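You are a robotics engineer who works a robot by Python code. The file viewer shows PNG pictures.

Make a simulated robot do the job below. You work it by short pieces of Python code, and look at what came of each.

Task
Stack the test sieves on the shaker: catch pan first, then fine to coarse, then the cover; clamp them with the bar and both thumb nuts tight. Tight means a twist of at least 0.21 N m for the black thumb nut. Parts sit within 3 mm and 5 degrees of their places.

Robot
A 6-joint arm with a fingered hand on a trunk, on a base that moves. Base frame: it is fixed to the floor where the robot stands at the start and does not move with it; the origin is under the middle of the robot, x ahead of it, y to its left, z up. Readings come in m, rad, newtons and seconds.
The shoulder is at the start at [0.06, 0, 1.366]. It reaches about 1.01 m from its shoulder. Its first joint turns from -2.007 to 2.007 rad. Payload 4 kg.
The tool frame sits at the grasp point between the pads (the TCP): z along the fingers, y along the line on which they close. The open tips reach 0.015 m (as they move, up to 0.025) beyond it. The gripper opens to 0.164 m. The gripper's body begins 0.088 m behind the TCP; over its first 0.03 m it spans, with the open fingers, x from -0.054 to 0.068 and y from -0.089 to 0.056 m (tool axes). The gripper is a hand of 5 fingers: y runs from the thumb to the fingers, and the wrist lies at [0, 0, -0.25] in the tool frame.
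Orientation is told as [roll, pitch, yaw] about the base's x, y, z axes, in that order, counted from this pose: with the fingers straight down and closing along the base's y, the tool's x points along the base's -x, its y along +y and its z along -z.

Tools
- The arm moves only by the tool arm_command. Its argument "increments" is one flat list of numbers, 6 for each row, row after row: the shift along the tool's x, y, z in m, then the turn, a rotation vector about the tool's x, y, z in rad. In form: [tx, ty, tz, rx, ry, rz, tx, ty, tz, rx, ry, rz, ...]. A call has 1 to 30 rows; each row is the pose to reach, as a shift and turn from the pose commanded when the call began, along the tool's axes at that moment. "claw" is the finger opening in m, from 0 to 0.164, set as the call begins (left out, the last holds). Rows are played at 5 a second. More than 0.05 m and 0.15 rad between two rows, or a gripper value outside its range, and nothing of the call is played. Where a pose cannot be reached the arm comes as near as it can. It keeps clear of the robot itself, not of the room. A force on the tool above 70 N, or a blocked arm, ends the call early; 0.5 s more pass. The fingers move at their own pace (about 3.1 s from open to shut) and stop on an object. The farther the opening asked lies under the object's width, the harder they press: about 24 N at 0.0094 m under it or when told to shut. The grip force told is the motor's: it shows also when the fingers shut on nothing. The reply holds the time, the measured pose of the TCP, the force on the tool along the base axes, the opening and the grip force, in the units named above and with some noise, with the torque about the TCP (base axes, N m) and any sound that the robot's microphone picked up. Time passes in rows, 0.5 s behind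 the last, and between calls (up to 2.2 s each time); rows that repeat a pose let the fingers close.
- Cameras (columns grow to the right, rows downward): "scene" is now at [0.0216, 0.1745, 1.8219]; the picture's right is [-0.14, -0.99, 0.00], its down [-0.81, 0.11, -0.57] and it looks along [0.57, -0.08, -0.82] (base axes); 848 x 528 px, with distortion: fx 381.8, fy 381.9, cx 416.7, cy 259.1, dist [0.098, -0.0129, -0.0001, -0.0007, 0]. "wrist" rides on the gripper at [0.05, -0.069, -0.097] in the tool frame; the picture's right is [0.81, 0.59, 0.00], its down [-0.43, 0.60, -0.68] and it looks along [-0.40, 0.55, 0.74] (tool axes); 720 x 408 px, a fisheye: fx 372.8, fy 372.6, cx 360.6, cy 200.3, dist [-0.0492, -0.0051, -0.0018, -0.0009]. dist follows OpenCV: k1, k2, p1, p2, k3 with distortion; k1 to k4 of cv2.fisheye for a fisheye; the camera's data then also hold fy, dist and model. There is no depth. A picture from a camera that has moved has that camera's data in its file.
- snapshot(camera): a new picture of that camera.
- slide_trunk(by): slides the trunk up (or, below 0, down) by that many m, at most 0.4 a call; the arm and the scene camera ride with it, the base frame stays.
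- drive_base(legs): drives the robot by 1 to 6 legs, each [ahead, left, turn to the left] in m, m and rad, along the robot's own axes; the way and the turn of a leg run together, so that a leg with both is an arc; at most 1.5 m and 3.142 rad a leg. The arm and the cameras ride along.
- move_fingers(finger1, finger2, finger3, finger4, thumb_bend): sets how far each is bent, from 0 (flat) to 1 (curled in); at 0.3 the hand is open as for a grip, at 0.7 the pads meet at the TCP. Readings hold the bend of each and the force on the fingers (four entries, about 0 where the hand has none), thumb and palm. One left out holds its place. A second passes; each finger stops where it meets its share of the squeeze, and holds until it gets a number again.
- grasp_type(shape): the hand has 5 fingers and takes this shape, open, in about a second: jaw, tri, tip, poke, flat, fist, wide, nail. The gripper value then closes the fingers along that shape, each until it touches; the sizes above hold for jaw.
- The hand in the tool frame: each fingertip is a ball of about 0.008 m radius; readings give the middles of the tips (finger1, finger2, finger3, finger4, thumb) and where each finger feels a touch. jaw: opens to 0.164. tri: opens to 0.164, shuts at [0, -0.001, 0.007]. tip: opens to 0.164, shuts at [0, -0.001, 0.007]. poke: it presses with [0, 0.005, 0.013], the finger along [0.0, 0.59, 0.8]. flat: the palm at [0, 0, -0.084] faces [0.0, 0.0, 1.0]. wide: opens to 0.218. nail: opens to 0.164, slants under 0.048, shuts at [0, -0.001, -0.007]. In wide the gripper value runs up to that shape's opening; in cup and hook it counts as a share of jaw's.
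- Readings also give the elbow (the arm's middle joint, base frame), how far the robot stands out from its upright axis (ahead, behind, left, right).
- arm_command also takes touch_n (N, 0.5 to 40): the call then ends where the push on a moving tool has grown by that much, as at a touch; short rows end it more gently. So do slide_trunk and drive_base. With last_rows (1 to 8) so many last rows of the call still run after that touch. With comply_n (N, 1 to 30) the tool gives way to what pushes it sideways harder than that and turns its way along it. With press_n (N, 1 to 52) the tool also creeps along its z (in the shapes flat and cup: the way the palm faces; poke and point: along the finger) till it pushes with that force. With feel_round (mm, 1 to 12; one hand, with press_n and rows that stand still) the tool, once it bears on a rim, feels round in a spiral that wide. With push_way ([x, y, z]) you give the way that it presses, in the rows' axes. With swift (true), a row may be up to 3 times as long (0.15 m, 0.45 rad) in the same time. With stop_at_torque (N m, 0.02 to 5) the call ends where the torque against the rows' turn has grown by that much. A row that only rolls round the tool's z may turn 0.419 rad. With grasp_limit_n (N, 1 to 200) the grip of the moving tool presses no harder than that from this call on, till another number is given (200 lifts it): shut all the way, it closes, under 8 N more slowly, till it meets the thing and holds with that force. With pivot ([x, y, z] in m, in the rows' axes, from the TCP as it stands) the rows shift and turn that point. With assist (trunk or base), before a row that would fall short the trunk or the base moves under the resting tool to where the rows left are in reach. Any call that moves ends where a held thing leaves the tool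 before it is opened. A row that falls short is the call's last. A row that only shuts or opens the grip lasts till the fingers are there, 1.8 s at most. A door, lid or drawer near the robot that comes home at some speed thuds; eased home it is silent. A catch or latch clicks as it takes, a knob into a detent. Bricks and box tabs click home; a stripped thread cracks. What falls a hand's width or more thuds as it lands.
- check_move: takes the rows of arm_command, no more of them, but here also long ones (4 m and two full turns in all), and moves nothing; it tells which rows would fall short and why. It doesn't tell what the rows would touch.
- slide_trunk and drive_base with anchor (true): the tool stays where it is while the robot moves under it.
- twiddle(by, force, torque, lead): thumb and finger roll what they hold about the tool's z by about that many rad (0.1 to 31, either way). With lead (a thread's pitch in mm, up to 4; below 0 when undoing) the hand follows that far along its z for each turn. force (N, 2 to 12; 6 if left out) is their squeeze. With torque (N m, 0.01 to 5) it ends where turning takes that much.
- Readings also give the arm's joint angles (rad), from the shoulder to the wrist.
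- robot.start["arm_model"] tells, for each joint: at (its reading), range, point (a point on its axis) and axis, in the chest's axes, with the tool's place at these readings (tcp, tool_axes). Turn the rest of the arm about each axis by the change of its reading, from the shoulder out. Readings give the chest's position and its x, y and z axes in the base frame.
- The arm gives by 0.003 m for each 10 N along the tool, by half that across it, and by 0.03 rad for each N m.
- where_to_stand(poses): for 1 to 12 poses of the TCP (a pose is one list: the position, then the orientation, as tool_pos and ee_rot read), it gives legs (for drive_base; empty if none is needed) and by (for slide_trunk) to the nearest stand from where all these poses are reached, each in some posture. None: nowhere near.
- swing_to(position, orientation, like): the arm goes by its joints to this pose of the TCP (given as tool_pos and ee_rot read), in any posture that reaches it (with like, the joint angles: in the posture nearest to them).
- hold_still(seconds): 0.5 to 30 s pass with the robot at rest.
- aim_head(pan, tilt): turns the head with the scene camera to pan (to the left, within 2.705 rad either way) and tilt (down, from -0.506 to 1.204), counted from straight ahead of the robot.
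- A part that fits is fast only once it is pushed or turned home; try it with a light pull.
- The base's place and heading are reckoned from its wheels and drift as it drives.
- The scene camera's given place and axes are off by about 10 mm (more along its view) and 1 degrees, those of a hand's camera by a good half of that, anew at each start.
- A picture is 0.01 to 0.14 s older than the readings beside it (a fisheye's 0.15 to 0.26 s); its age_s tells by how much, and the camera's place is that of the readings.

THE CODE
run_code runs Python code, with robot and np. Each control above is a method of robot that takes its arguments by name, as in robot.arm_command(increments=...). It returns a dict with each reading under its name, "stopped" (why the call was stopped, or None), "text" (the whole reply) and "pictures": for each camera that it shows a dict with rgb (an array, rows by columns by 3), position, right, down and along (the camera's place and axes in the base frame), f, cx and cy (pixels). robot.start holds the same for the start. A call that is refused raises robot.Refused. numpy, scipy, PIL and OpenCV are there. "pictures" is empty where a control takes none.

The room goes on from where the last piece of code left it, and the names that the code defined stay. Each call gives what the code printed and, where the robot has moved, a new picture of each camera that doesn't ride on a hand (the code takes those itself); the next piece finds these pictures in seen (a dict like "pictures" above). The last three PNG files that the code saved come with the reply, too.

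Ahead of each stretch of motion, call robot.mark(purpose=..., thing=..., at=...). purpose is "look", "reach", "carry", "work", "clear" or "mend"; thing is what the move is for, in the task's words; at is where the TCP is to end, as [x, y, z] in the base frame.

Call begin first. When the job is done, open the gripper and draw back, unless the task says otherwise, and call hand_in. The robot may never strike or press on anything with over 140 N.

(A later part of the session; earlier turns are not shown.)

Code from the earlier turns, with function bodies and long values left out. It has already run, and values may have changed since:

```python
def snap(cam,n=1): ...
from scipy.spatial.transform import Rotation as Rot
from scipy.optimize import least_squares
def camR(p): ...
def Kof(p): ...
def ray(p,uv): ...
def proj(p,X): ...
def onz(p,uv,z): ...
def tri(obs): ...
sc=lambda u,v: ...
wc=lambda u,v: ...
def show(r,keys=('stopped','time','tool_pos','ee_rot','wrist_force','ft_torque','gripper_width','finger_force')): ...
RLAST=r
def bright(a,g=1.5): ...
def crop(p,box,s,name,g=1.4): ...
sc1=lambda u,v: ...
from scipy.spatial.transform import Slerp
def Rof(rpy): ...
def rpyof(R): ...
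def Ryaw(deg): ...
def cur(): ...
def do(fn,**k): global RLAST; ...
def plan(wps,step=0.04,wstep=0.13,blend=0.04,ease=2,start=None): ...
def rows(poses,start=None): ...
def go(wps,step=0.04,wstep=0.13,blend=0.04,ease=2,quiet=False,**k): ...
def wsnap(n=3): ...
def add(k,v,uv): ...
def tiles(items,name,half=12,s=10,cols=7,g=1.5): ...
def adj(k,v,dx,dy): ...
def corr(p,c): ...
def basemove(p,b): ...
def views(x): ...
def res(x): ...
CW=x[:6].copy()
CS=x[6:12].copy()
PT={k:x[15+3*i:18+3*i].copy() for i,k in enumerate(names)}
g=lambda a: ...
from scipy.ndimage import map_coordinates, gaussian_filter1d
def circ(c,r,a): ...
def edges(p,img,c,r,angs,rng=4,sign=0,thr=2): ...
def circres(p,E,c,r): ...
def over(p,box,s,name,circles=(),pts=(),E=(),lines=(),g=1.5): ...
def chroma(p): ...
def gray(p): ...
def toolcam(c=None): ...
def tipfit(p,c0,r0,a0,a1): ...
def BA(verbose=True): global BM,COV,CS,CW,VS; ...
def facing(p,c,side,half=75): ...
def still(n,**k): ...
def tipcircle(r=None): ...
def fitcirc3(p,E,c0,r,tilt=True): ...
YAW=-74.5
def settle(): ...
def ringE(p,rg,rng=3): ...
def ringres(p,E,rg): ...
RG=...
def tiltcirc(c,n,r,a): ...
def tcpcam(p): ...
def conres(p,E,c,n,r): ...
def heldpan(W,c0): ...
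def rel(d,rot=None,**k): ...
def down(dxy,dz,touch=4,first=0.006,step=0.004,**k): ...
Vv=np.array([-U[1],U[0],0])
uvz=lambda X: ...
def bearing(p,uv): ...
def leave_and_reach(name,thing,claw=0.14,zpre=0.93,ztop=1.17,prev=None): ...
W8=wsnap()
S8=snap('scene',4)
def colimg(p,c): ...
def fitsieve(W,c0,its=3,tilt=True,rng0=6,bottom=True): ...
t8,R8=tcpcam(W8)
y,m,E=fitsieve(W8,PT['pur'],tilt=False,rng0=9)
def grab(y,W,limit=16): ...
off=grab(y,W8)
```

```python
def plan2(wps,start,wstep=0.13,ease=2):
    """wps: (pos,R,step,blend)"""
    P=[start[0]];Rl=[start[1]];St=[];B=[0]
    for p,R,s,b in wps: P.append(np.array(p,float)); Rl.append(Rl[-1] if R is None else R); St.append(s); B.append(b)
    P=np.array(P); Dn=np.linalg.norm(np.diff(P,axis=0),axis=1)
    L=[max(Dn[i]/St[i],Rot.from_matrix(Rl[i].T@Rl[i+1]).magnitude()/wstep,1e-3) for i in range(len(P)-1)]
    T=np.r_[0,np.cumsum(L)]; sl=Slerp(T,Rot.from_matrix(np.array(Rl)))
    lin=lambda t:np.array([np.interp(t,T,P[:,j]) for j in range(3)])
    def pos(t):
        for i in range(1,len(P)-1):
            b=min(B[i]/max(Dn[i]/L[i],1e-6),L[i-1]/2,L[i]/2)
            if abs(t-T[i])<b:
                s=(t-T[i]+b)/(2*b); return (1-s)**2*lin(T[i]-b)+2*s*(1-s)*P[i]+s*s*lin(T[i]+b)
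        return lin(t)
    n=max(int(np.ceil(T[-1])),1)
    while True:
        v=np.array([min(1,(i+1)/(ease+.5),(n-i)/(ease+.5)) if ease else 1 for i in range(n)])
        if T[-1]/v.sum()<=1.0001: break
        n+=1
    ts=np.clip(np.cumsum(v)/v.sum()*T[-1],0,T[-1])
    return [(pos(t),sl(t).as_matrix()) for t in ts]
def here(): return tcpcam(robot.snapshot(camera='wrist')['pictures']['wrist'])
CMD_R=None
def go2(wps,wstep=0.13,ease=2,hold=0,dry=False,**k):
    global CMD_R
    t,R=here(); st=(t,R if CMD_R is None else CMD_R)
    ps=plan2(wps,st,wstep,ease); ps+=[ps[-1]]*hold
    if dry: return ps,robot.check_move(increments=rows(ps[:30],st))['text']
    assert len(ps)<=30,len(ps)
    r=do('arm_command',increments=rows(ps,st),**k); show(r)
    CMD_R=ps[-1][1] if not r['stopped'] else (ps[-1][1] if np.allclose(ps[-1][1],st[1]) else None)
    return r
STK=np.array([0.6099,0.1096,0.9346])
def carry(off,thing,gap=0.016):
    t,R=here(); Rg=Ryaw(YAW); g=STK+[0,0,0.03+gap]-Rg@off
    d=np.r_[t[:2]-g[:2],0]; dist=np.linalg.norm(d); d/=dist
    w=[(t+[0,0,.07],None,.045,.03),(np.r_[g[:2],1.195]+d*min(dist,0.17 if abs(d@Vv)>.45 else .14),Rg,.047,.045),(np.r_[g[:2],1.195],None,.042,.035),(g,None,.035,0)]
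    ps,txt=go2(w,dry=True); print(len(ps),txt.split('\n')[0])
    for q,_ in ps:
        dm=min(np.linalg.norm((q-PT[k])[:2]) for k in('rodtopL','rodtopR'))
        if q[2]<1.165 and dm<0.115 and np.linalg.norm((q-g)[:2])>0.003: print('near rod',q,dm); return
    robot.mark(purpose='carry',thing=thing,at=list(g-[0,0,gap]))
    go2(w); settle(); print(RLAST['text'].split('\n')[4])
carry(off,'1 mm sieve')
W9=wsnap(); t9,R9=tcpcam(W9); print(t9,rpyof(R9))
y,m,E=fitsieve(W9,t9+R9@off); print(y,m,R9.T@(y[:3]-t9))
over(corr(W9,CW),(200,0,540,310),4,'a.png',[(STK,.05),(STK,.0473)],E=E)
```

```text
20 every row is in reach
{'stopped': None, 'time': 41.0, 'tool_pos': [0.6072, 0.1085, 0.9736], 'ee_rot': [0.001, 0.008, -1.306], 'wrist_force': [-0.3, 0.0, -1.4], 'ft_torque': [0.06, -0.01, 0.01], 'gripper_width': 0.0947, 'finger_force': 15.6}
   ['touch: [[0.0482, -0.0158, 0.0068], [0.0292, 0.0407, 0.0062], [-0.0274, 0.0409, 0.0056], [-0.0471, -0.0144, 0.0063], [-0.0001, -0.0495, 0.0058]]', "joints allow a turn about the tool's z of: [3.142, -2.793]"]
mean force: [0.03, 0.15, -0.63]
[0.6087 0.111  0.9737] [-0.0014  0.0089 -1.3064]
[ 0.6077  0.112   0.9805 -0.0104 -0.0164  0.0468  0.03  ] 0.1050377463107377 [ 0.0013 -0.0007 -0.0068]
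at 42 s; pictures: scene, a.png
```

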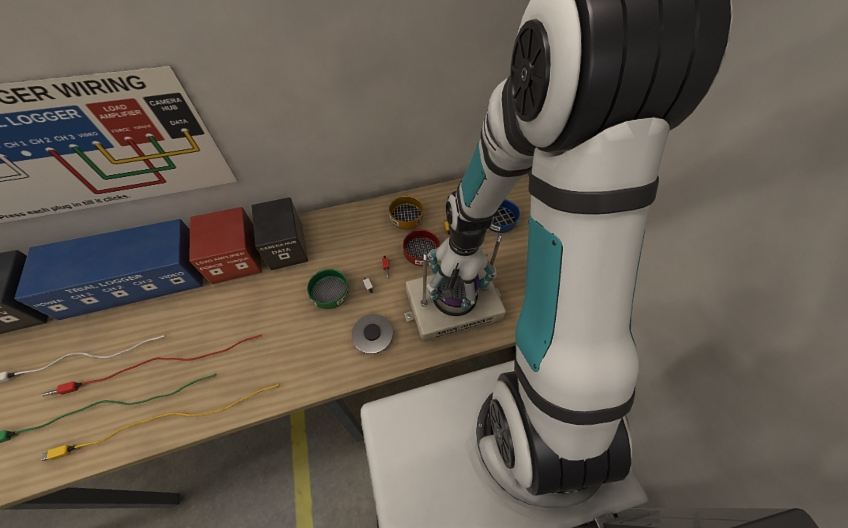

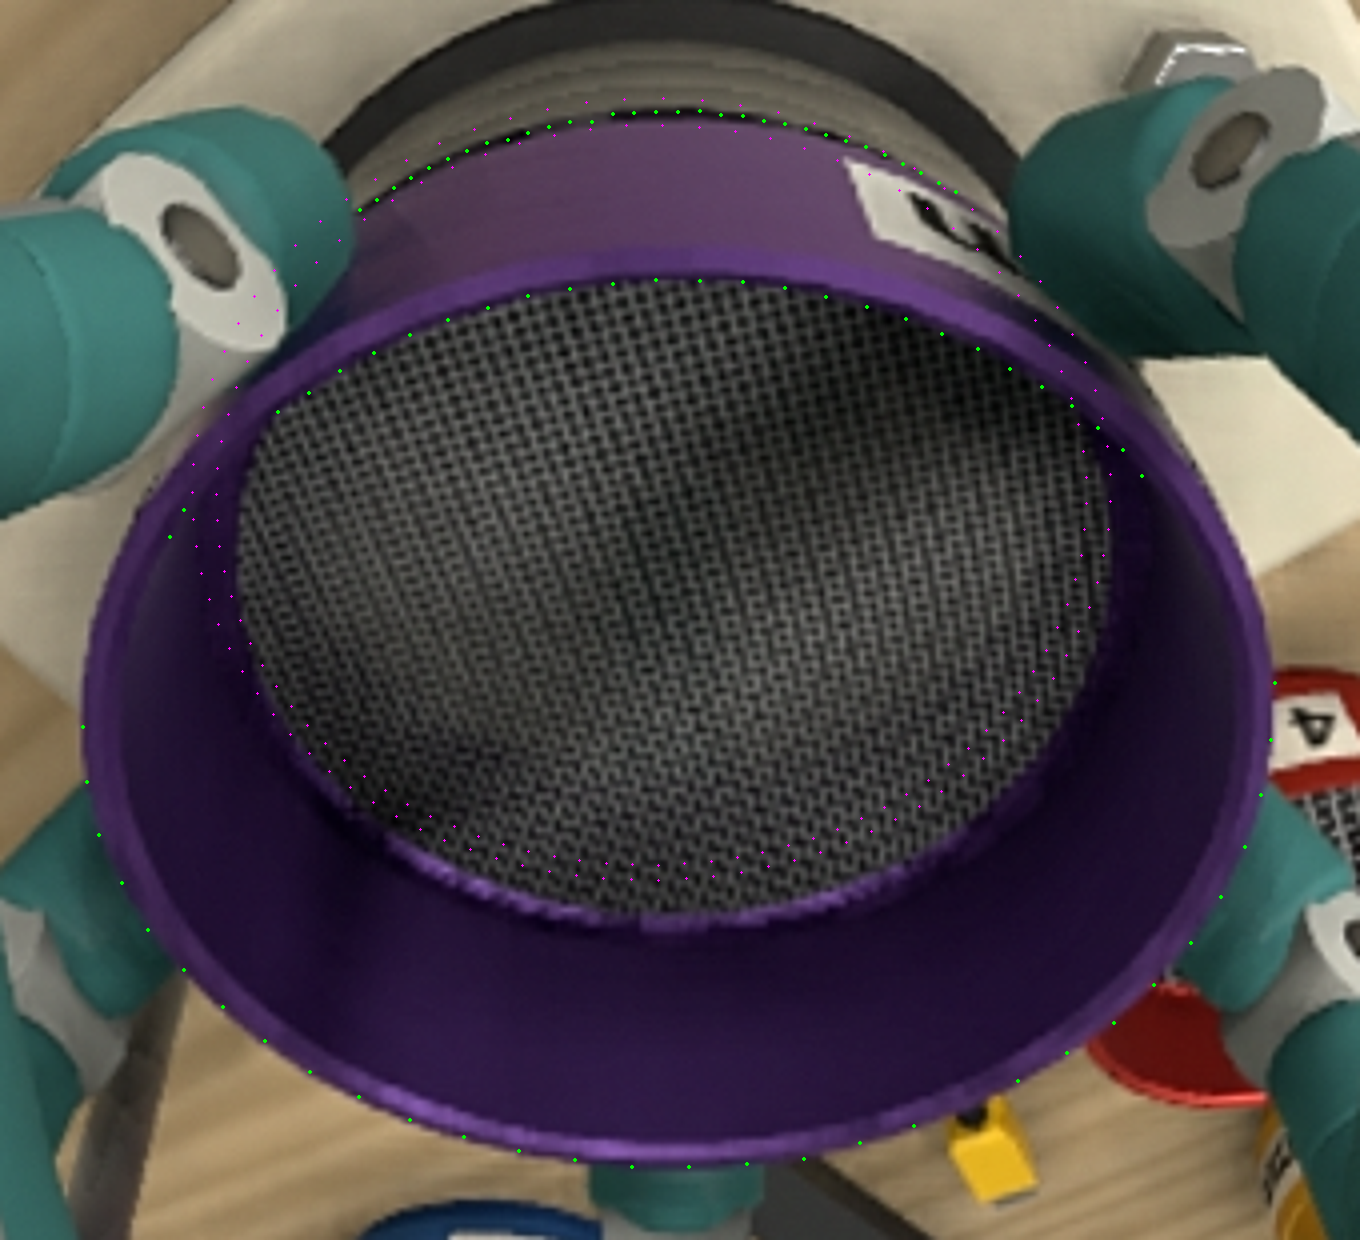

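```python
q9=corr(W9,CW)
over(q9,(280,0,460,70),8,'a.png',[(STK,.05),(STK,.0473),(STK-[0,0,.03],.05),(np.r_[.6108,.11,RG[5]],RG[3])],g=1.8)
def arcfit(q,img,c,r,half,sign,rng=5,thr=4,shift=0):
    E=edges(q,img,c,r,facing(q,c,'near',half)+shift,rng,sign,thr)
    f=least_squares(lambda u:circres(q,E,[u[0],u[1],c[2]],r),c[:2],loss='cauchy',f_scale=.3,x_scale=.001); return f.x,len(E),round(np.median(abs(f.fun)),2),E
G=gray(W9)
print('pan wall bottom',arcfit(q9,G,STK-[0,0,.03],.05,42,-1)[:3])
print('ring outer',arcfit(q9,G,np.r_[.6108,.11,RG[5]],RG[3],42,1)[:3])
print('pan rim inner',arcfit(q9,G,STK+[-.001,.001,0],.0473,30,1,4)[:3])
print('held bottom',y[:3]-.03*np.array([y[3],y[4],1]))
```

```text
pan wall bottom (array([0.6114, 0.1108]), 31, np.float64(0.2))
ring outer (array([0.6117, 0.1113]), 17, np.float64(0.08))
pan rim inner (array([0.6086, 0.1115]), 30, np.float64(0.33))
held bottom [0.608  0.1125 0.9505]
at 42 s; pictures: a.png
```

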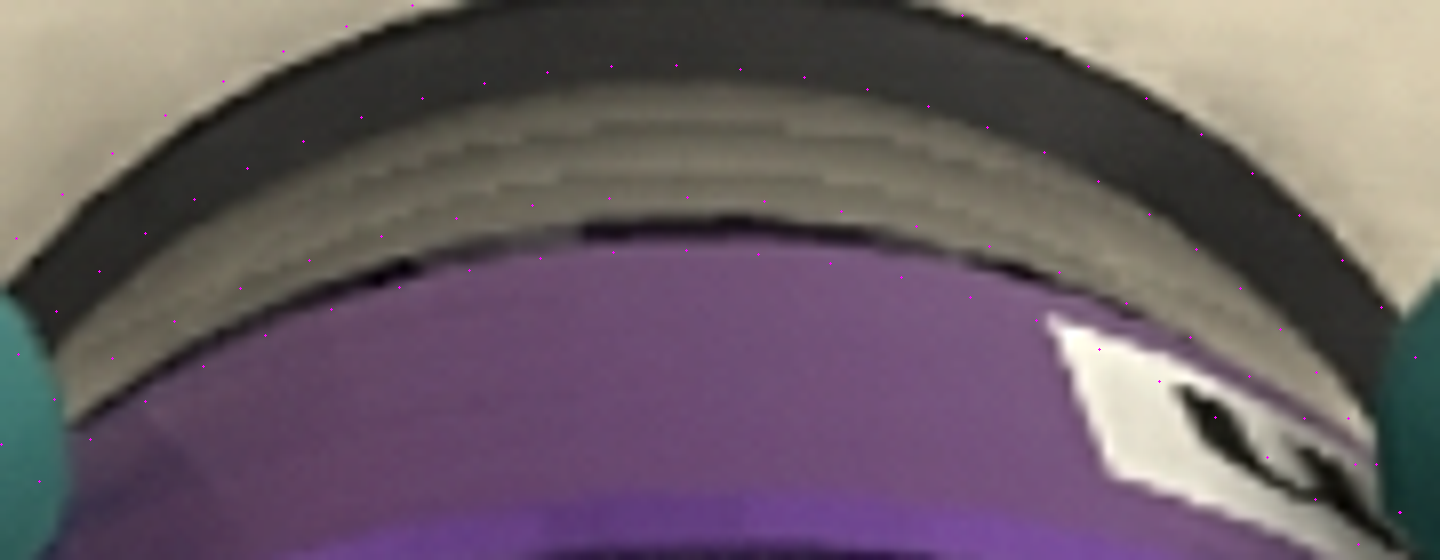

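```python
def nudge(d,rot=(0,0,0),n=2,hold=0,**k):
    global CMD_R
    t,R=here(); R=R if CMD_R is None else CMD_R; Q=Rot.from_rotvec(rot)
    ps=[(t+np.array(d)*s,Rot.from_rotvec(np.array(rot)*s).as_matrix()@R) for s in np.linspace(0,1,n+1)[1:]]; ps+=[ps[-1]]*hold
    r=do('arm_command',increments=rows(ps,(t,R)),**k); show(r); return r
print(tipcircle())
CMD_R=Ryaw(YAW)
r=nudge([0.003,-0.0015,-0.007],[0,-0.006,0.004],hold=1)
W10=wsnap(); q=corr(W10,CW); t,R=tcpcam(W10); print(t,rpyof(R))
y,m,E=fitsieve(W10,t+R@off,bottom=False); print(y,m,R.T@(y[:3]-t))
G=gray(W10)
print('pan wall bottom',arcfit(q,G,STK-[0,0,.03],.05,40,-1)[:3])
print('ring outer',arcfit(q,G,np.r_[.6108,.11,RG[5]],RG[3],35,1)[:3])
over(q,(280,0,460,90),8,'a.png',[(STK,.05),(STK-[0,0,.03],.05),(y[:3]-[0,0,.03],.05)],g=1.8)
```

```text
(array([ 0.0011, -0.0008,  0.0554]), array([-0.0002,  0.0002, -0.0001, -0.    ,  0.0001]), np.float64(0.006319999999999999))
{'stopped': None, 'time': 42.4, 'tool_pos': [0.6109, 0.1064, 0.9666], 'ee_rot': [0.005, 0.003, -1.306], 'wrist_force': [0.4, -0.3, -0.8], 'ft_torque': [-0.03, 0.03, -0.01], 'gripper_width': 0.0946, 'finger_force': 15.8}
   ['touch: [[0.0487, -0.0141, 0.0065], [0.03, 0.0409, 0.0073], [-0.0282, 0.0407, 0.0067], [-0.047, -0.0133, 0.0054], [-0.0001, -0.0496, 0.0057]]', "joints allow a turn about the tool's z of: [3.142, -2.793]"]
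[0.6129 0.1075 0.9671] [ 0.0068  0.0033 -1.3039]
[ 0.6123  0.1087  0.974  -0.0089 -0.0097  0.0473  0.03  ] 0.07813909778463246 [ 0.0014 -0.0001 -0.0069]
pan wall bottom (array([0.6124, 0.1091]), 10, np.float64(0.16))
ring outer (array([0.613 , 0.1098]), 6, np.float64(0.06))
at 42 s; pictures: scene, a.png
```

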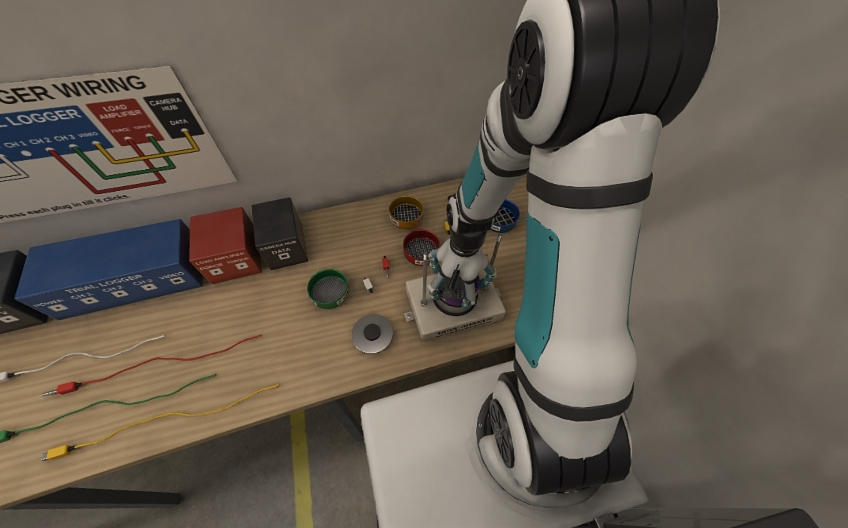

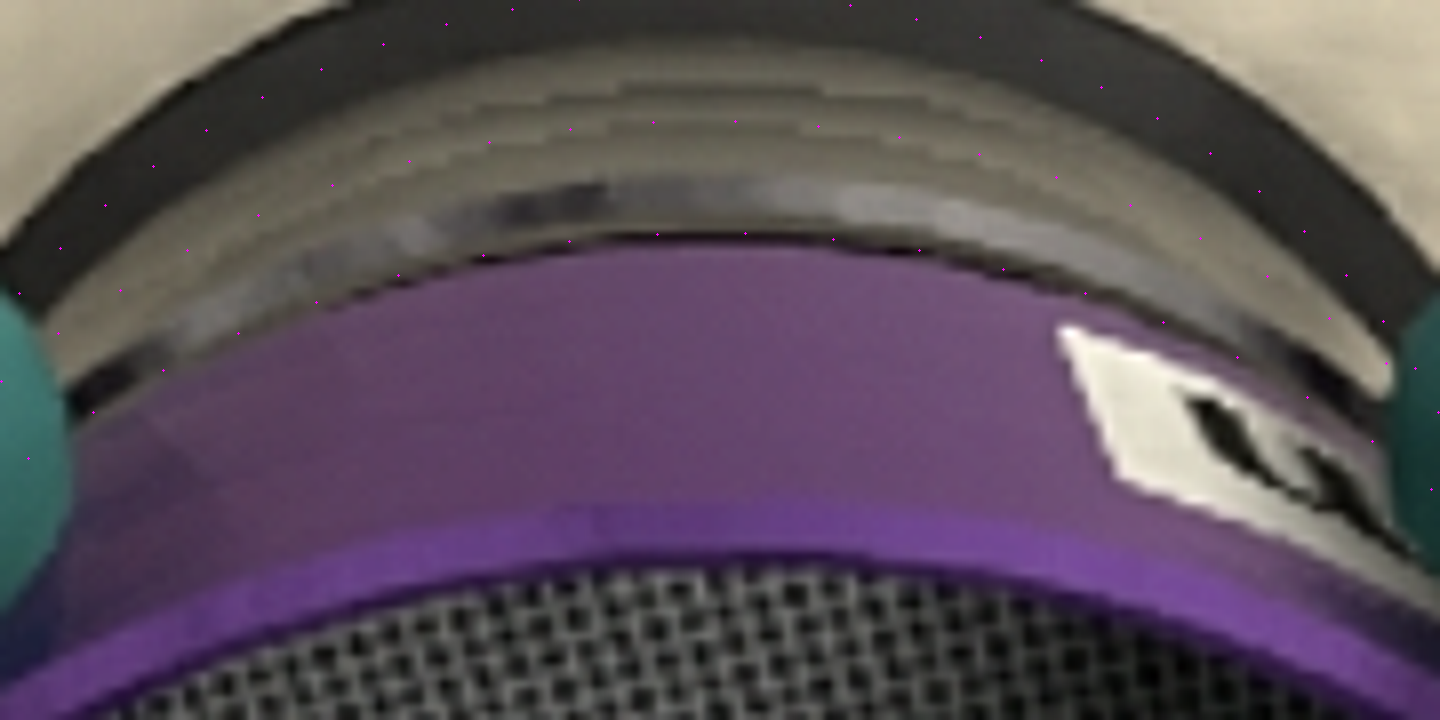

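```python
settle(); show(RLAST)
W10=wsnap(); q=corr(W10,CW); t,R=tcpcam(W10); print(t,rpyof(R))
y,m,E=fitsieve(W10,t+R@off,bottom=False); print(y,m,R.T@(y[:3]-t))
G=gray(W10)
S_=STK+[.002,0,0]
a=arcfit(q,G,S_-[0,0,.03],.05,38,-1,7);print('pan wall bottom',a[:3])
print('ring outer',arcfit(q,G,np.r_[.6128,.11,RG[5]],RG[3],35,1,7)[:3])
over(q,(280,0,460,90),8,'a.png',[(np.r_[a[0],STK[2]],.05),(np.r_[a[0],STK[2]-.03],.05),(y[:3]-[0,0,.03],.05)],E=a[3],g=1.8)
```

```text
{'stopped': None, 'time': 42.9, 'tool_pos': [0.6109, 0.1064, 0.9667], 'ee_rot': [0.008, 0.004, -1.305], 'wrist_force': [-0.7, -0.1, -0.4], 'ft_torque': [-0.04, 0.01, 0.0], 'gripper_width': 0.0946, 'finger_force': 16.4}
   ['mean force: [-0.24, 0.22, -0.68]', 'touch: [[0.0494, -0.0133, 0.0072], [0.0296, 0.0407, 0.0071], [-0.0285, 0.0413, 0.0063], [-0.0469, -0.0134, 0.0058], [0.0003, -0.0503, 0.0053]]']
[0.6128 0.1075 0.9672] [ 0.007   0.0031 -1.3038]
[ 0.6122  0.1088  0.9742 -0.0078 -0.0097  0.0473  0.03  ] 0.06314340212797143 [ 0.0014 -0.0002 -0.007 ]
pan wall bottom (array([0.6122, 0.1091]), 28, np.float64(0.16))
ring outer (array([0.6124, 0.1097]), 9, np.float64(0.05))
at 43 s; pictures: scene, a.png
```

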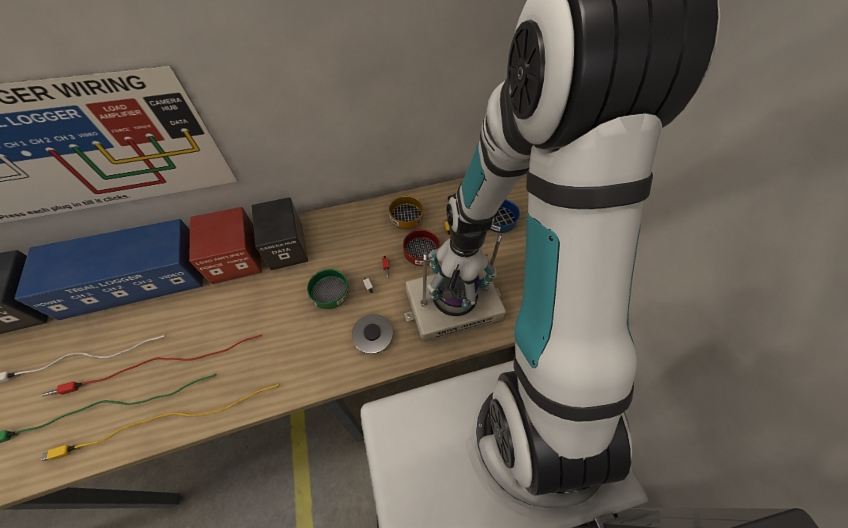

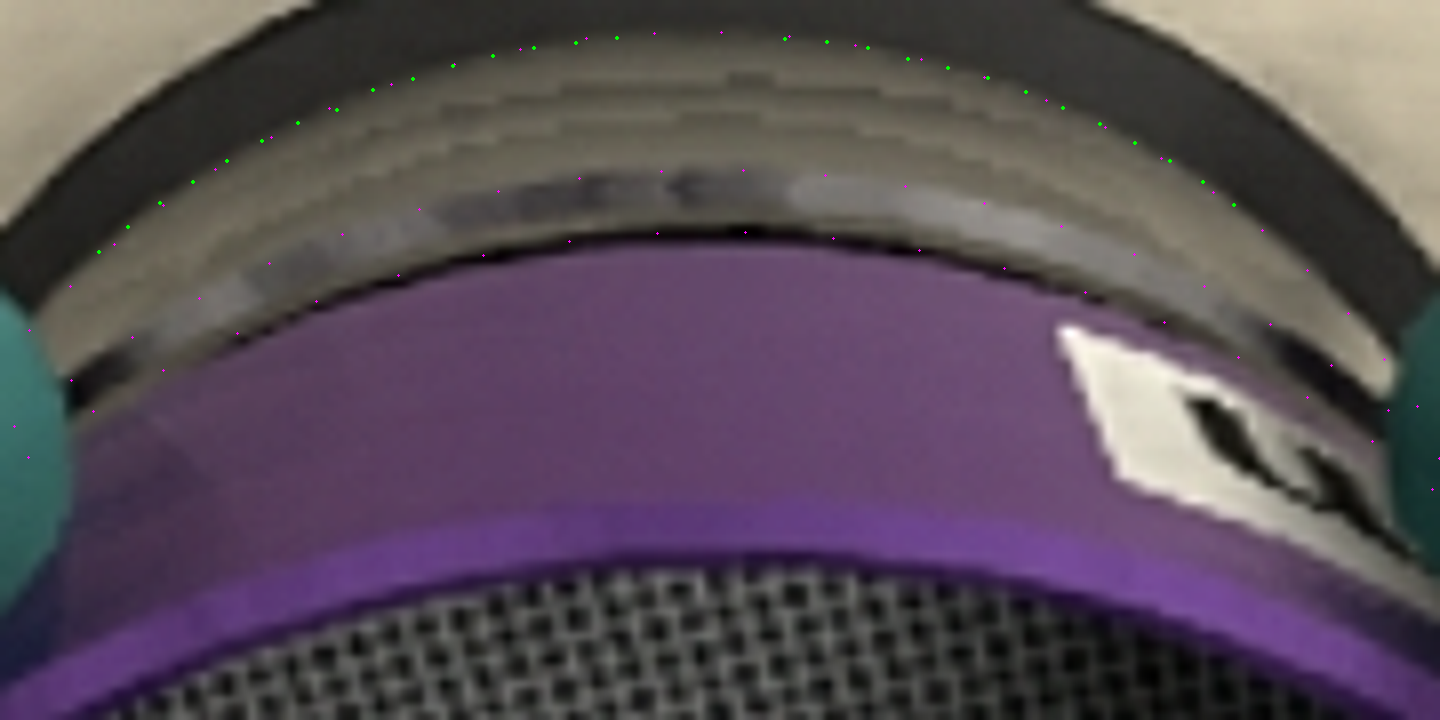

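```python
def presshome(d=(0,0,0),n=6,F=5):
    t,R=here(); ps=[(t+np.array(d),R)]*n
    r=do('arm_command',increments=rows(ps,(t,R)),press_n=F,comply_n=1.5); show(r); print('sank',t[2]-here()[0][2]); return r
r=presshome()
W11=wsnap(); q=corr(W11,CW); t,R=tcpcam(W11); print(t,rpyof(R))
y,m,E=fitsieve(W11,t+R@off,bottom=False); print(y,m,R.T@(y[:3]-t))
over(q,(280,0,460,90),8,'a.png',[(y[:3]-[0,0,.03],.05),(y[:3]-[0,0,.06],.05)],g=1.8)
```

```text
{'stopped': None, 'time': 44.4, 'tool_pos': [0.6114, 0.1084, 0.9605], 'ee_rot': [0.004, 0.004, -1.305], 'wrist_force': [-0.8, 1.2, 2.4], 'ft_torque': [-0.12, 0.14, -0.01], 'gripper_width': 0.0951, 'finger_force': 15.6}
   ['mean force: [-0.26, 0.21, -0.05]', 'touch: [[0.0493, -0.0161, 0.0056], [0.0301, 0.0405, 0.0069], [-0.0273, 0.0397, 0.0063], [-0.0475, -0.0148, 0.0063], [0.0002, -0.0512, 0.0061]]', "joints allow a turn about the tool's z of: [3.142, -2.793]"]
sank 0.006123181167076108
[0.6114 0.1082 0.9611] [ 0.0026  0.0035 -1.306 ]
[ 0.6103  0.109   0.968  -0.0061 -0.0112  0.0473  0.03  ] 0.10100853543288865 [ 0.0011 -0.0009 -0.0069]
at 44 s; pictures: scene, a.png
```

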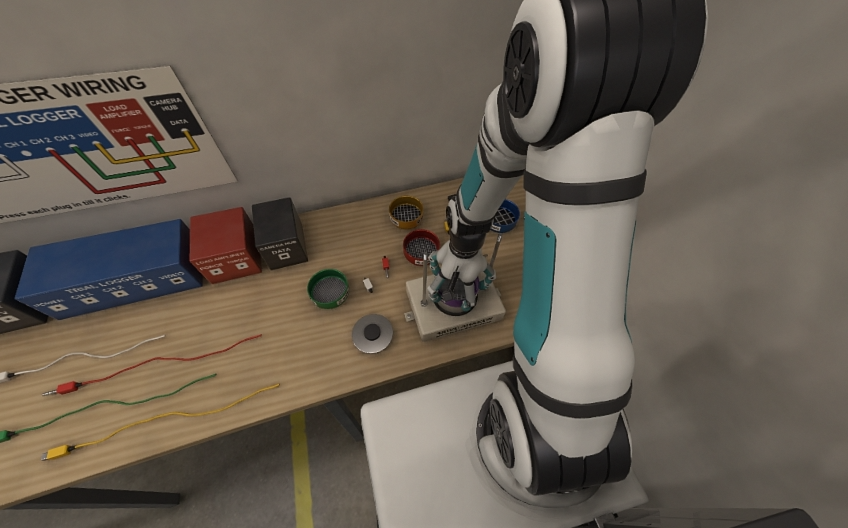

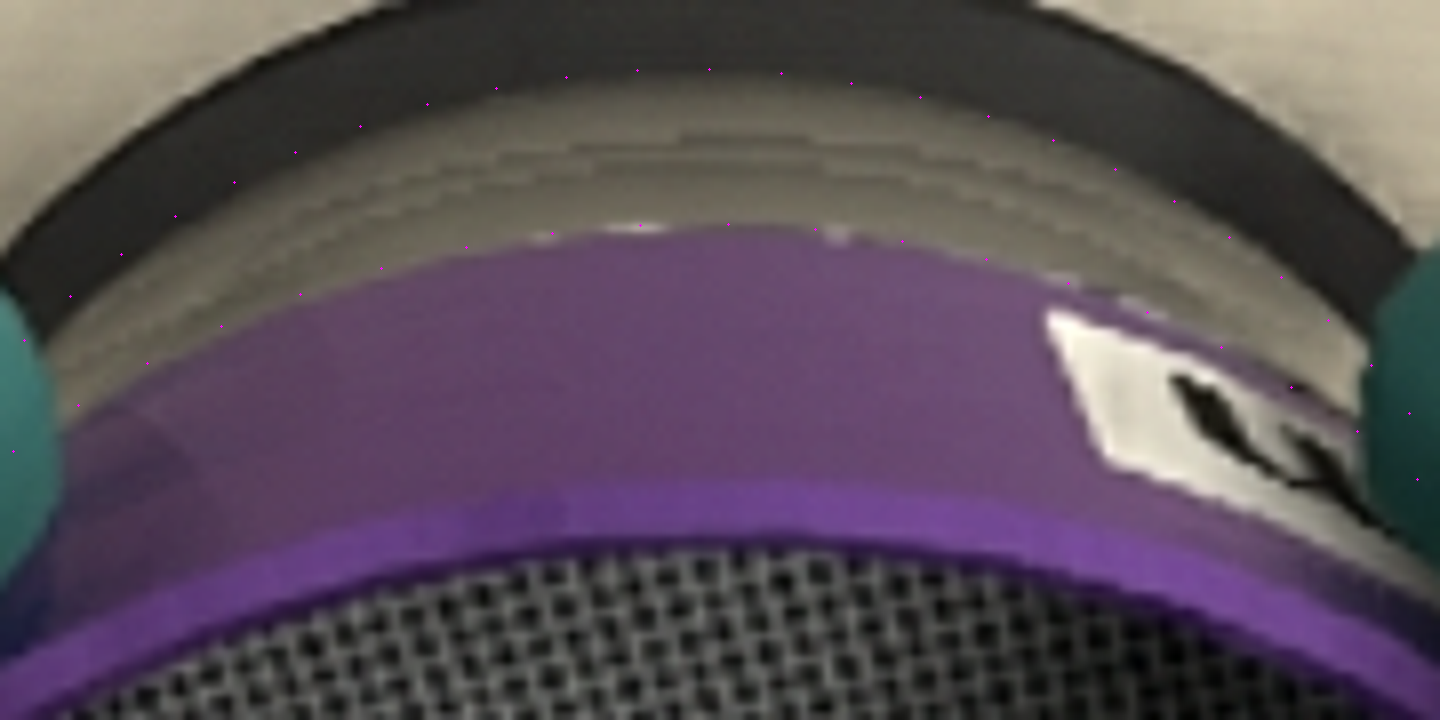

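```python
r=presshome(n=5,F=6)
W11=wsnap(); q=corr(W11,CW); t,R=tcpcam(W11); print(t,rpyof(R))
y,m,E=fitsieve(W11,t+R@off,bottom=False); print(y,m,R.T@(y[:3]-t))
over(q,(280,0,460,90),8,'a.png',[(y[:3]-[0,0,.03],.05),(y[:3]-[0,0,.06],.05)],g=1.8)
```

```text
{'stopped': None, 'time': 45.5, 'tool_pos': [0.6114, 0.1085, 0.9604], 'ee_rot': [0.002, 0.004, -1.305], 'wrist_force': [-0.2, 0.6, 5.1], 'ft_torque': [-0.1, 0.12, -0.02], 'gripper_width': 0.0951, 'finger_force': 15.6}
   ['mean force: [-0.83, 0.91, 4.8]', 'touch: [[0.0489, -0.0155, 0.0051], [0.0299, 0.0398, 0.0072], [-0.0283, 0.0394, 0.0063], [-0.047, -0.0147, 0.0062], [0.0001, -0.0512, 0.0055]]', "joints allow a turn about the tool's z of: [3.142, -2.793]"]
sank 0.0001987806124678082
[0.6115 0.1083 0.9609] [ 0.0017  0.0023 -1.3058]
[ 0.6103  0.1092  0.968  -0.0042 -0.0087  0.0473  0.03  ] 0.1016031014564045 [ 0.0012 -0.0009 -0.0071]
at 46 s; pictures: scene, a.png
```

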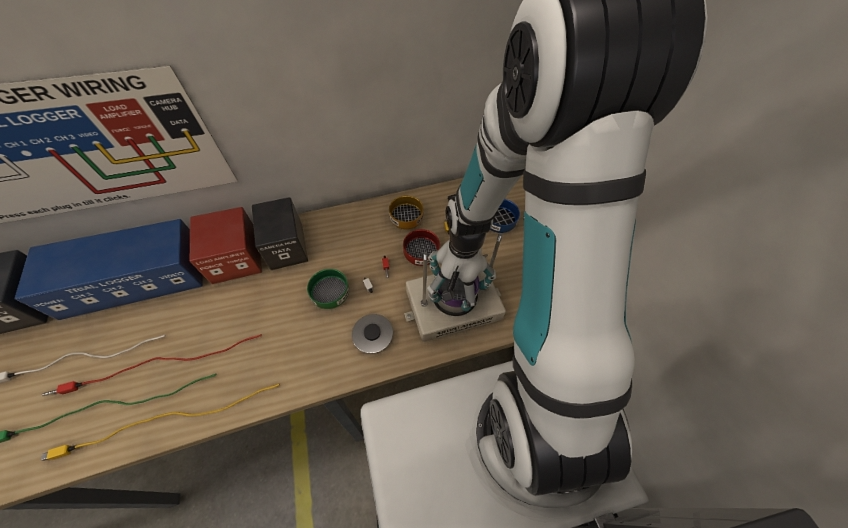

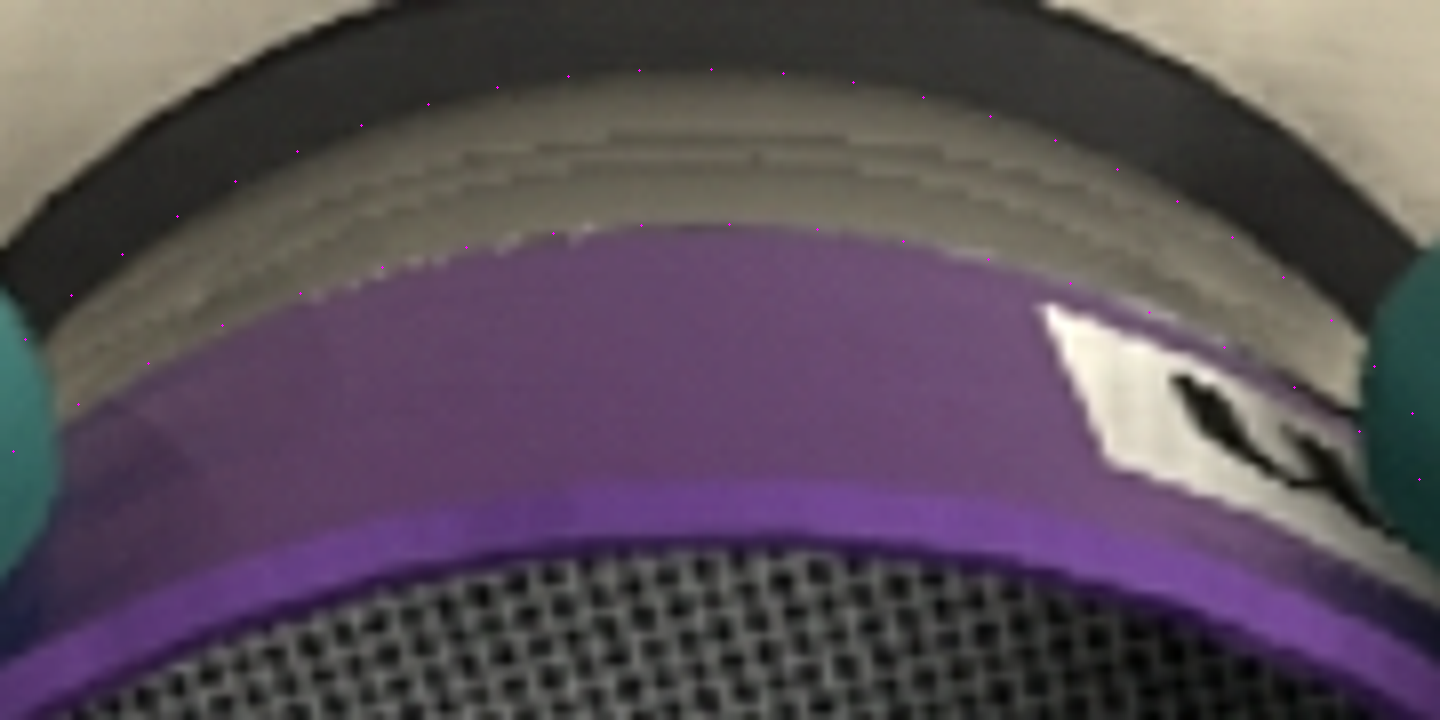

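```python
STK=np.array([0.6108,0.1095,0.967])
def leave_and_reach(name,thing,prev,claw=0.13,zpre=0.925,ztop=1.175,Rg=None,zend=0.879,opening=None):
    t,R=here(); Rg=Ryaw(YAW) if Rg is None else Rg
    robot.mark(purpose='clear',thing=prev,at=[t[0],t[1],ztop])
    r=still(2,claw=claw); show(r)
    if r['finger_force']>2: return
    t,R=here(); c=PT[name]; d=np.r_[c[:2]-t[:2],0]; dist=np.linalg.norm(d); d/=dist
    w=[(np.r_[t[:2],ztop],Ryaw(YAW),.04,.03),(np.r_[t[:2],ztop]+d*min(dist,0.19 if abs(d@Vv)>.45 else .14),None,.045,.04),([c[0],c[1],zpre+0.06],Rg,.047,.025),([c[0],c[1],zpre],None,.035,0)]
    ps,txt=go2(w,dry=True); print(len(ps),txt.split('\n')[0])
    for q,_ in ps:
        dm=min(np.linalg.norm((q-PT[k])[:2]) for k in('rodtopL','rodtopR'))
        if q[2]<1.15 and dm<0.115 and np.linalg.norm((q-t)[:2])>0.002: print('near rod',q,dm); return
    robot.mark(purpose='reach',thing=thing,at=[c[0],c[1],zend])
    go2(w,**({} if opening is None else dict(claw=opening))); settle()
def looksieve(name):
    W=wsnap(); t,R=tcpcam(W); y,m,E=fitsieve(W,PT[name],tilt=False,rng0=9); print(t,rpyof(R),'\n',y,m,R.T@(y[:3]-t))
    over(corr(W,CW),(0,0,720,408),2,'a.png',[(y[:3],.05)],E=E); return W,y
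leave_and_reach('grn','2 mm sieve','1 mm sieve')
W12,y=looksieve('grn')
S12=snap('scene',4); over(corr(S12,CS),(395,230,515,350),8,'b.png',[(STK,.05)])
```

```text
{'stopped': None, 'time': 48.5, 'tool_pos': [0.6116, 0.1068, 0.9592], 'ee_rot': [0.002, 0.002, -1.305], 'wrist_force': [-0.3, -0.2, -0.1], 'ft_torque': [0.02, 0.01, -0.05], 'gripper_width': 0.1282, 'finger_force': 0.1}
   ['mean force: [0.01, 0.03, 0.06]', "joints allow a turn about the tool's z of: [3.142, -2.793]"]
18 every row is in reach
{'stopped': None, 'time': 52.5, 'tool_pos': [0.6528, 0.4317, 0.9251], 'ee_rot': [0.007, 0.002, -1.301], 'wrist_force': [-0.4, -0.9, 0.0], 'ft_torque': [0.04, 0.0, 0.01], 'gripper_width': 0.1282, 'finger_force': 0.1}
   ["joints allow a turn about the tool's z of: [2.443, -3.491]"]
[0.6529 0.4315 0.9245] [ 0.0048  0.0049 -1.3002] 
 [ 0.6511  0.4271  0.8842 -0.      0.      0.0474  0.03  ] 0.09436370886507436 [-0.0039 -0.0031  0.0403]
at 53 s; pictures: scene, a.png, b.png
```

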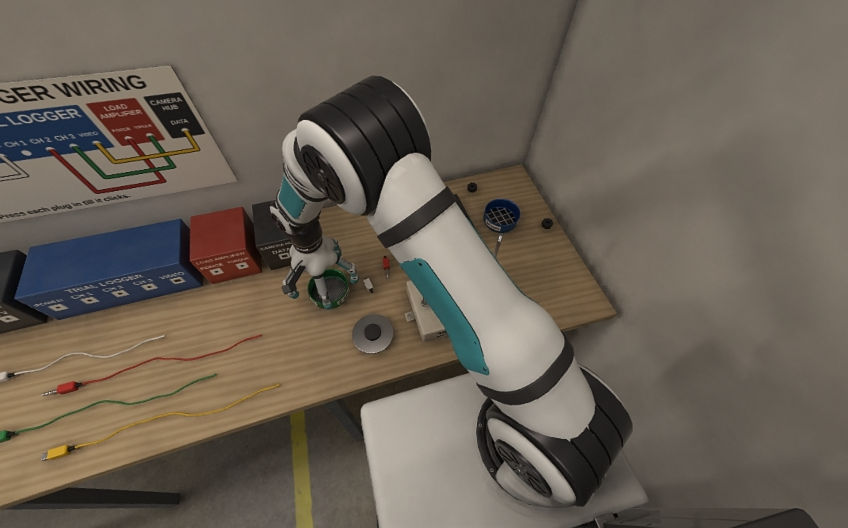

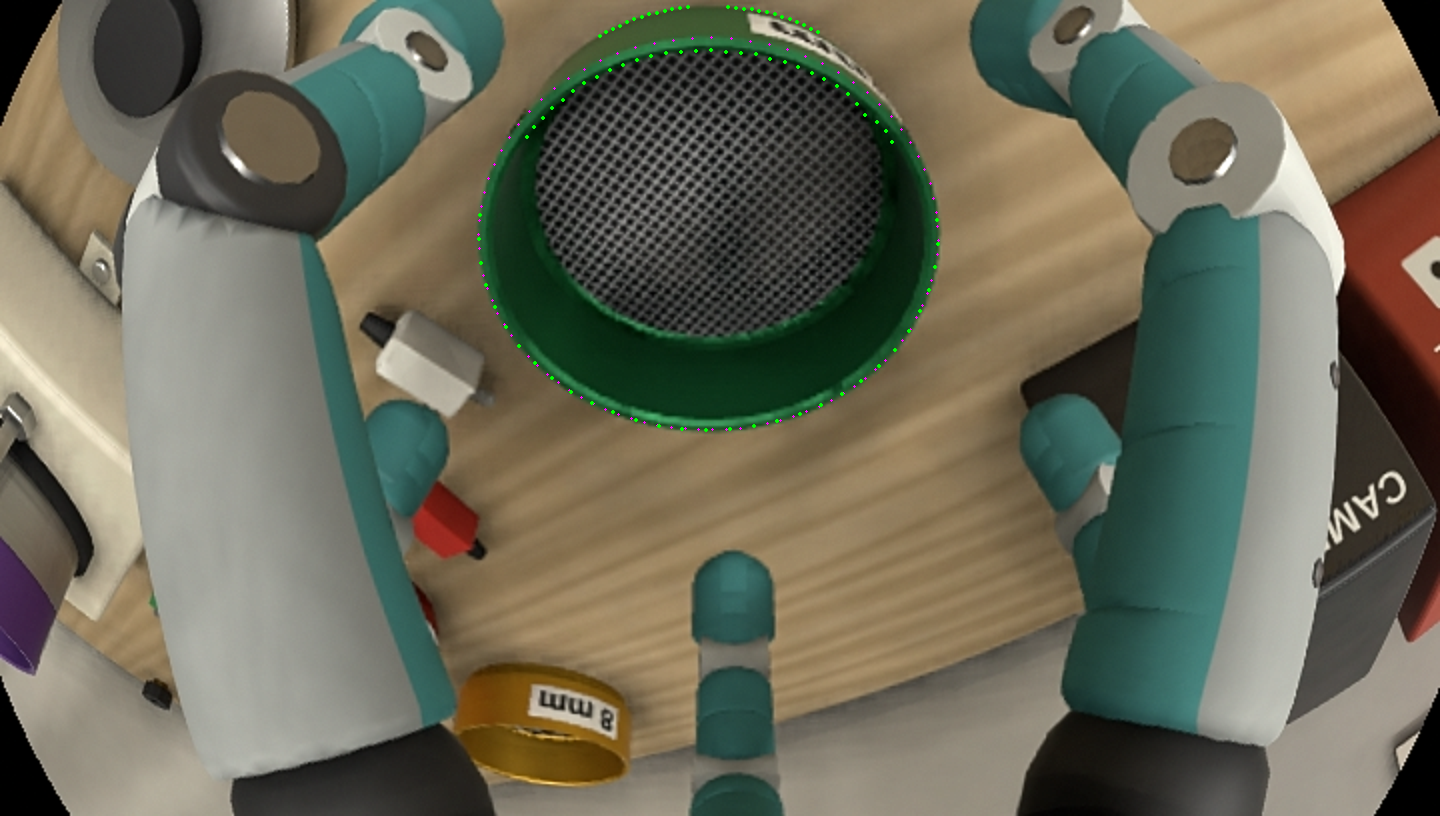

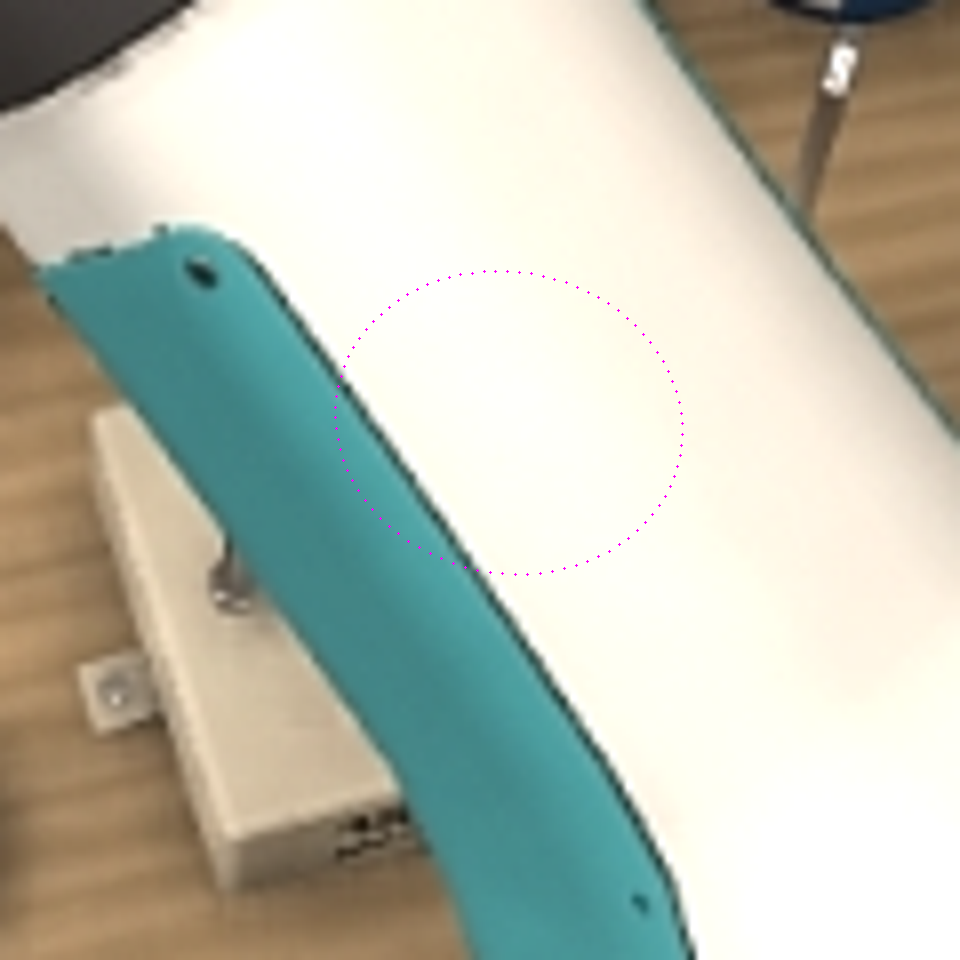

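```python
CMD_R=Rof([0.003,0.003,np.radians(YAW)])
def grab(y,W,limit=16):
    t,R=tcpcam(W); g=np.array([y[0],y[1],y[2]-0.006])-R@np.array([.0004,.0004,0]); d=g-t
    r=go2([(t+np.array([d[0],d[1],d[2]*.45]),Ryaw(YAW),.02,.02),(g,None,.02,0)])
    Wg=wsnap(2); tg,Rg=tcpcam(Wg); yy,m,E=fitsieve(Wg,y[:3],tilt=False,rng0=9); o=Rg.T@(yy[:3]-tg); print('before closing',o,m,RLAST['finger forces'])
    if np.hypot(*o[:2])>0.005 or m>0.4 or max(RLAST['finger forces'])>0.6:
        over(corr(Wg,CW),(0,0,720,408),2,'a.png',[(yy[:3],.05)],E=E); return None
    r=still(2,claw=0.08,grasp_limit_n=limit); show(r); print(r['finger forces'],tipcircle())
    Wg=wsnap(); tg,Rg=tcpcam(Wg); tc=tipcircle()[0]; yy,m,E=fitsieve(Wg,tg+Rg@np.array([tc[0]+.0004,tc[1]+.0004,-.006])); o=Rg.T@(yy[:3]-tg); print('held',yy,o,m)
    over(corr(Wg,CW),(0,0,720,408),2,'a.png',[(yy[:3],.05)],E=E)
    return o if min(r['finger forces'][:5])>3 else None
def lookstack():
    W=wsnap(); q=corr(W,CW); t,R=tcpcam(W); print(t,rpyof(R))
    y,m,E=fitsieve(W,t+R@off,bottom=False); print('held',y,m,R.T@(y[:3]-t),tipcircle()[0])
    over(q,(270,0,470,100),7,'b.png',[(STK,.05),(STK,.0473),(STK-[0,0,.031],.05)],g=1.8)
    return W,q,y
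off=grab(y,W12)
if off is not None:
    carry(off,'2 mm sieve',gap=0.014)
    W13,q,y=lookstack()
```

```text
{'stopped': None, 'time': 54.2, 'tool_pos': [0.6508, 0.4278, 0.8779], 'ee_rot': [0.007, 0.002, -1.301], 'wrist_force': [-0.1, 0.0, 0.0], 'ft_torque': [0.0, 0.03, 0.01], 'gripper_width': 0.1282, 'finger_force': 0.1}
   ["joints allow a turn about the tool's z of: [2.443, -3.491]"]
before closing [ 0.0001  0.0003 -0.0064] 0.1246961718866374 [0.0, 0.0, 0.0, 0.0, 0.0, 0.0]
{'stopped': None, 'time': 55.8, 'tool_pos': [0.6509, 0.4278, 0.8779], 'ee_rot': [0.007, 0.002, -1.301], 'wrist_force': [0.3, -0.1, 0.4], 'ft_torque': [-0.04, 0.01, -0.03], 'gripper_width': 0.0948, 'finger_force': 16.0}
   ['mean force: [0.17, 0.21, 0.06]', 'touch: [[0.0486, -0.0154, 0.0061], [0.0295, 0.0399, 0.0075], [-0.0288, 0.0407, 0.0065], [-0.0479, -0.0173, 0.0064], [-0.0005, -0.0507, 0.007]]', "joints allow a turn about the tool's z of: [2.443, -3.491]"]
[13.8, 13.7, 14.6, 13.8, 13.5, 0.1] (array([ 0.0001, -0.0011,  0.0552]), array([ 0.    , -0.0001,  0.0002, -0.0002,  0.0001]), np.float64(0.007240000000000001))
held [ 0.6505  0.4275  0.8866 -0.012  -0.0004  0.0473  0.03  ] [ 0.0008 -0.     -0.0064] 0.10284641338972889
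19 every row is in reach
{'stopped': None, 'time': 60.0, 'tool_pos': [0.6108, 0.1093, 1.0016], 'ee_rot': [0.001, 0.001, -1.301], 'wrist_force': [0.0, -0.7, -1.2], 'ft_torque': [0.05, 0.02, -0.01], 'gripper_width': 0.0945, 'finger_force': 16.2}
   ['touch: [[0.0481, -0.0161, 0.0061], [0.0294, 0.0417, 0.0055], [-0.029, 0.0404, 0.0053], [-0.0474, -0.0165, 0.006], [-0.0013, -0.0506, 0.0075]]', "joints allow a turn about the tool's z of: [3.142, -2.793]"]
mean force: [0.12, -0.31, -1.23]
[0.6109 0.1088 1.0022] [ 0.0021  0.003  -1.2983]
held [ 0.6102  0.1097  1.0091 -0.0194 -0.0041  0.0465  0.03  ] 0.10814851442085549 [ 0.0012 -0.0004 -0.0069] [ 0.0001 -0.0009  0.0553]
at 60 s; pictures: scene, a.png, b.png
```

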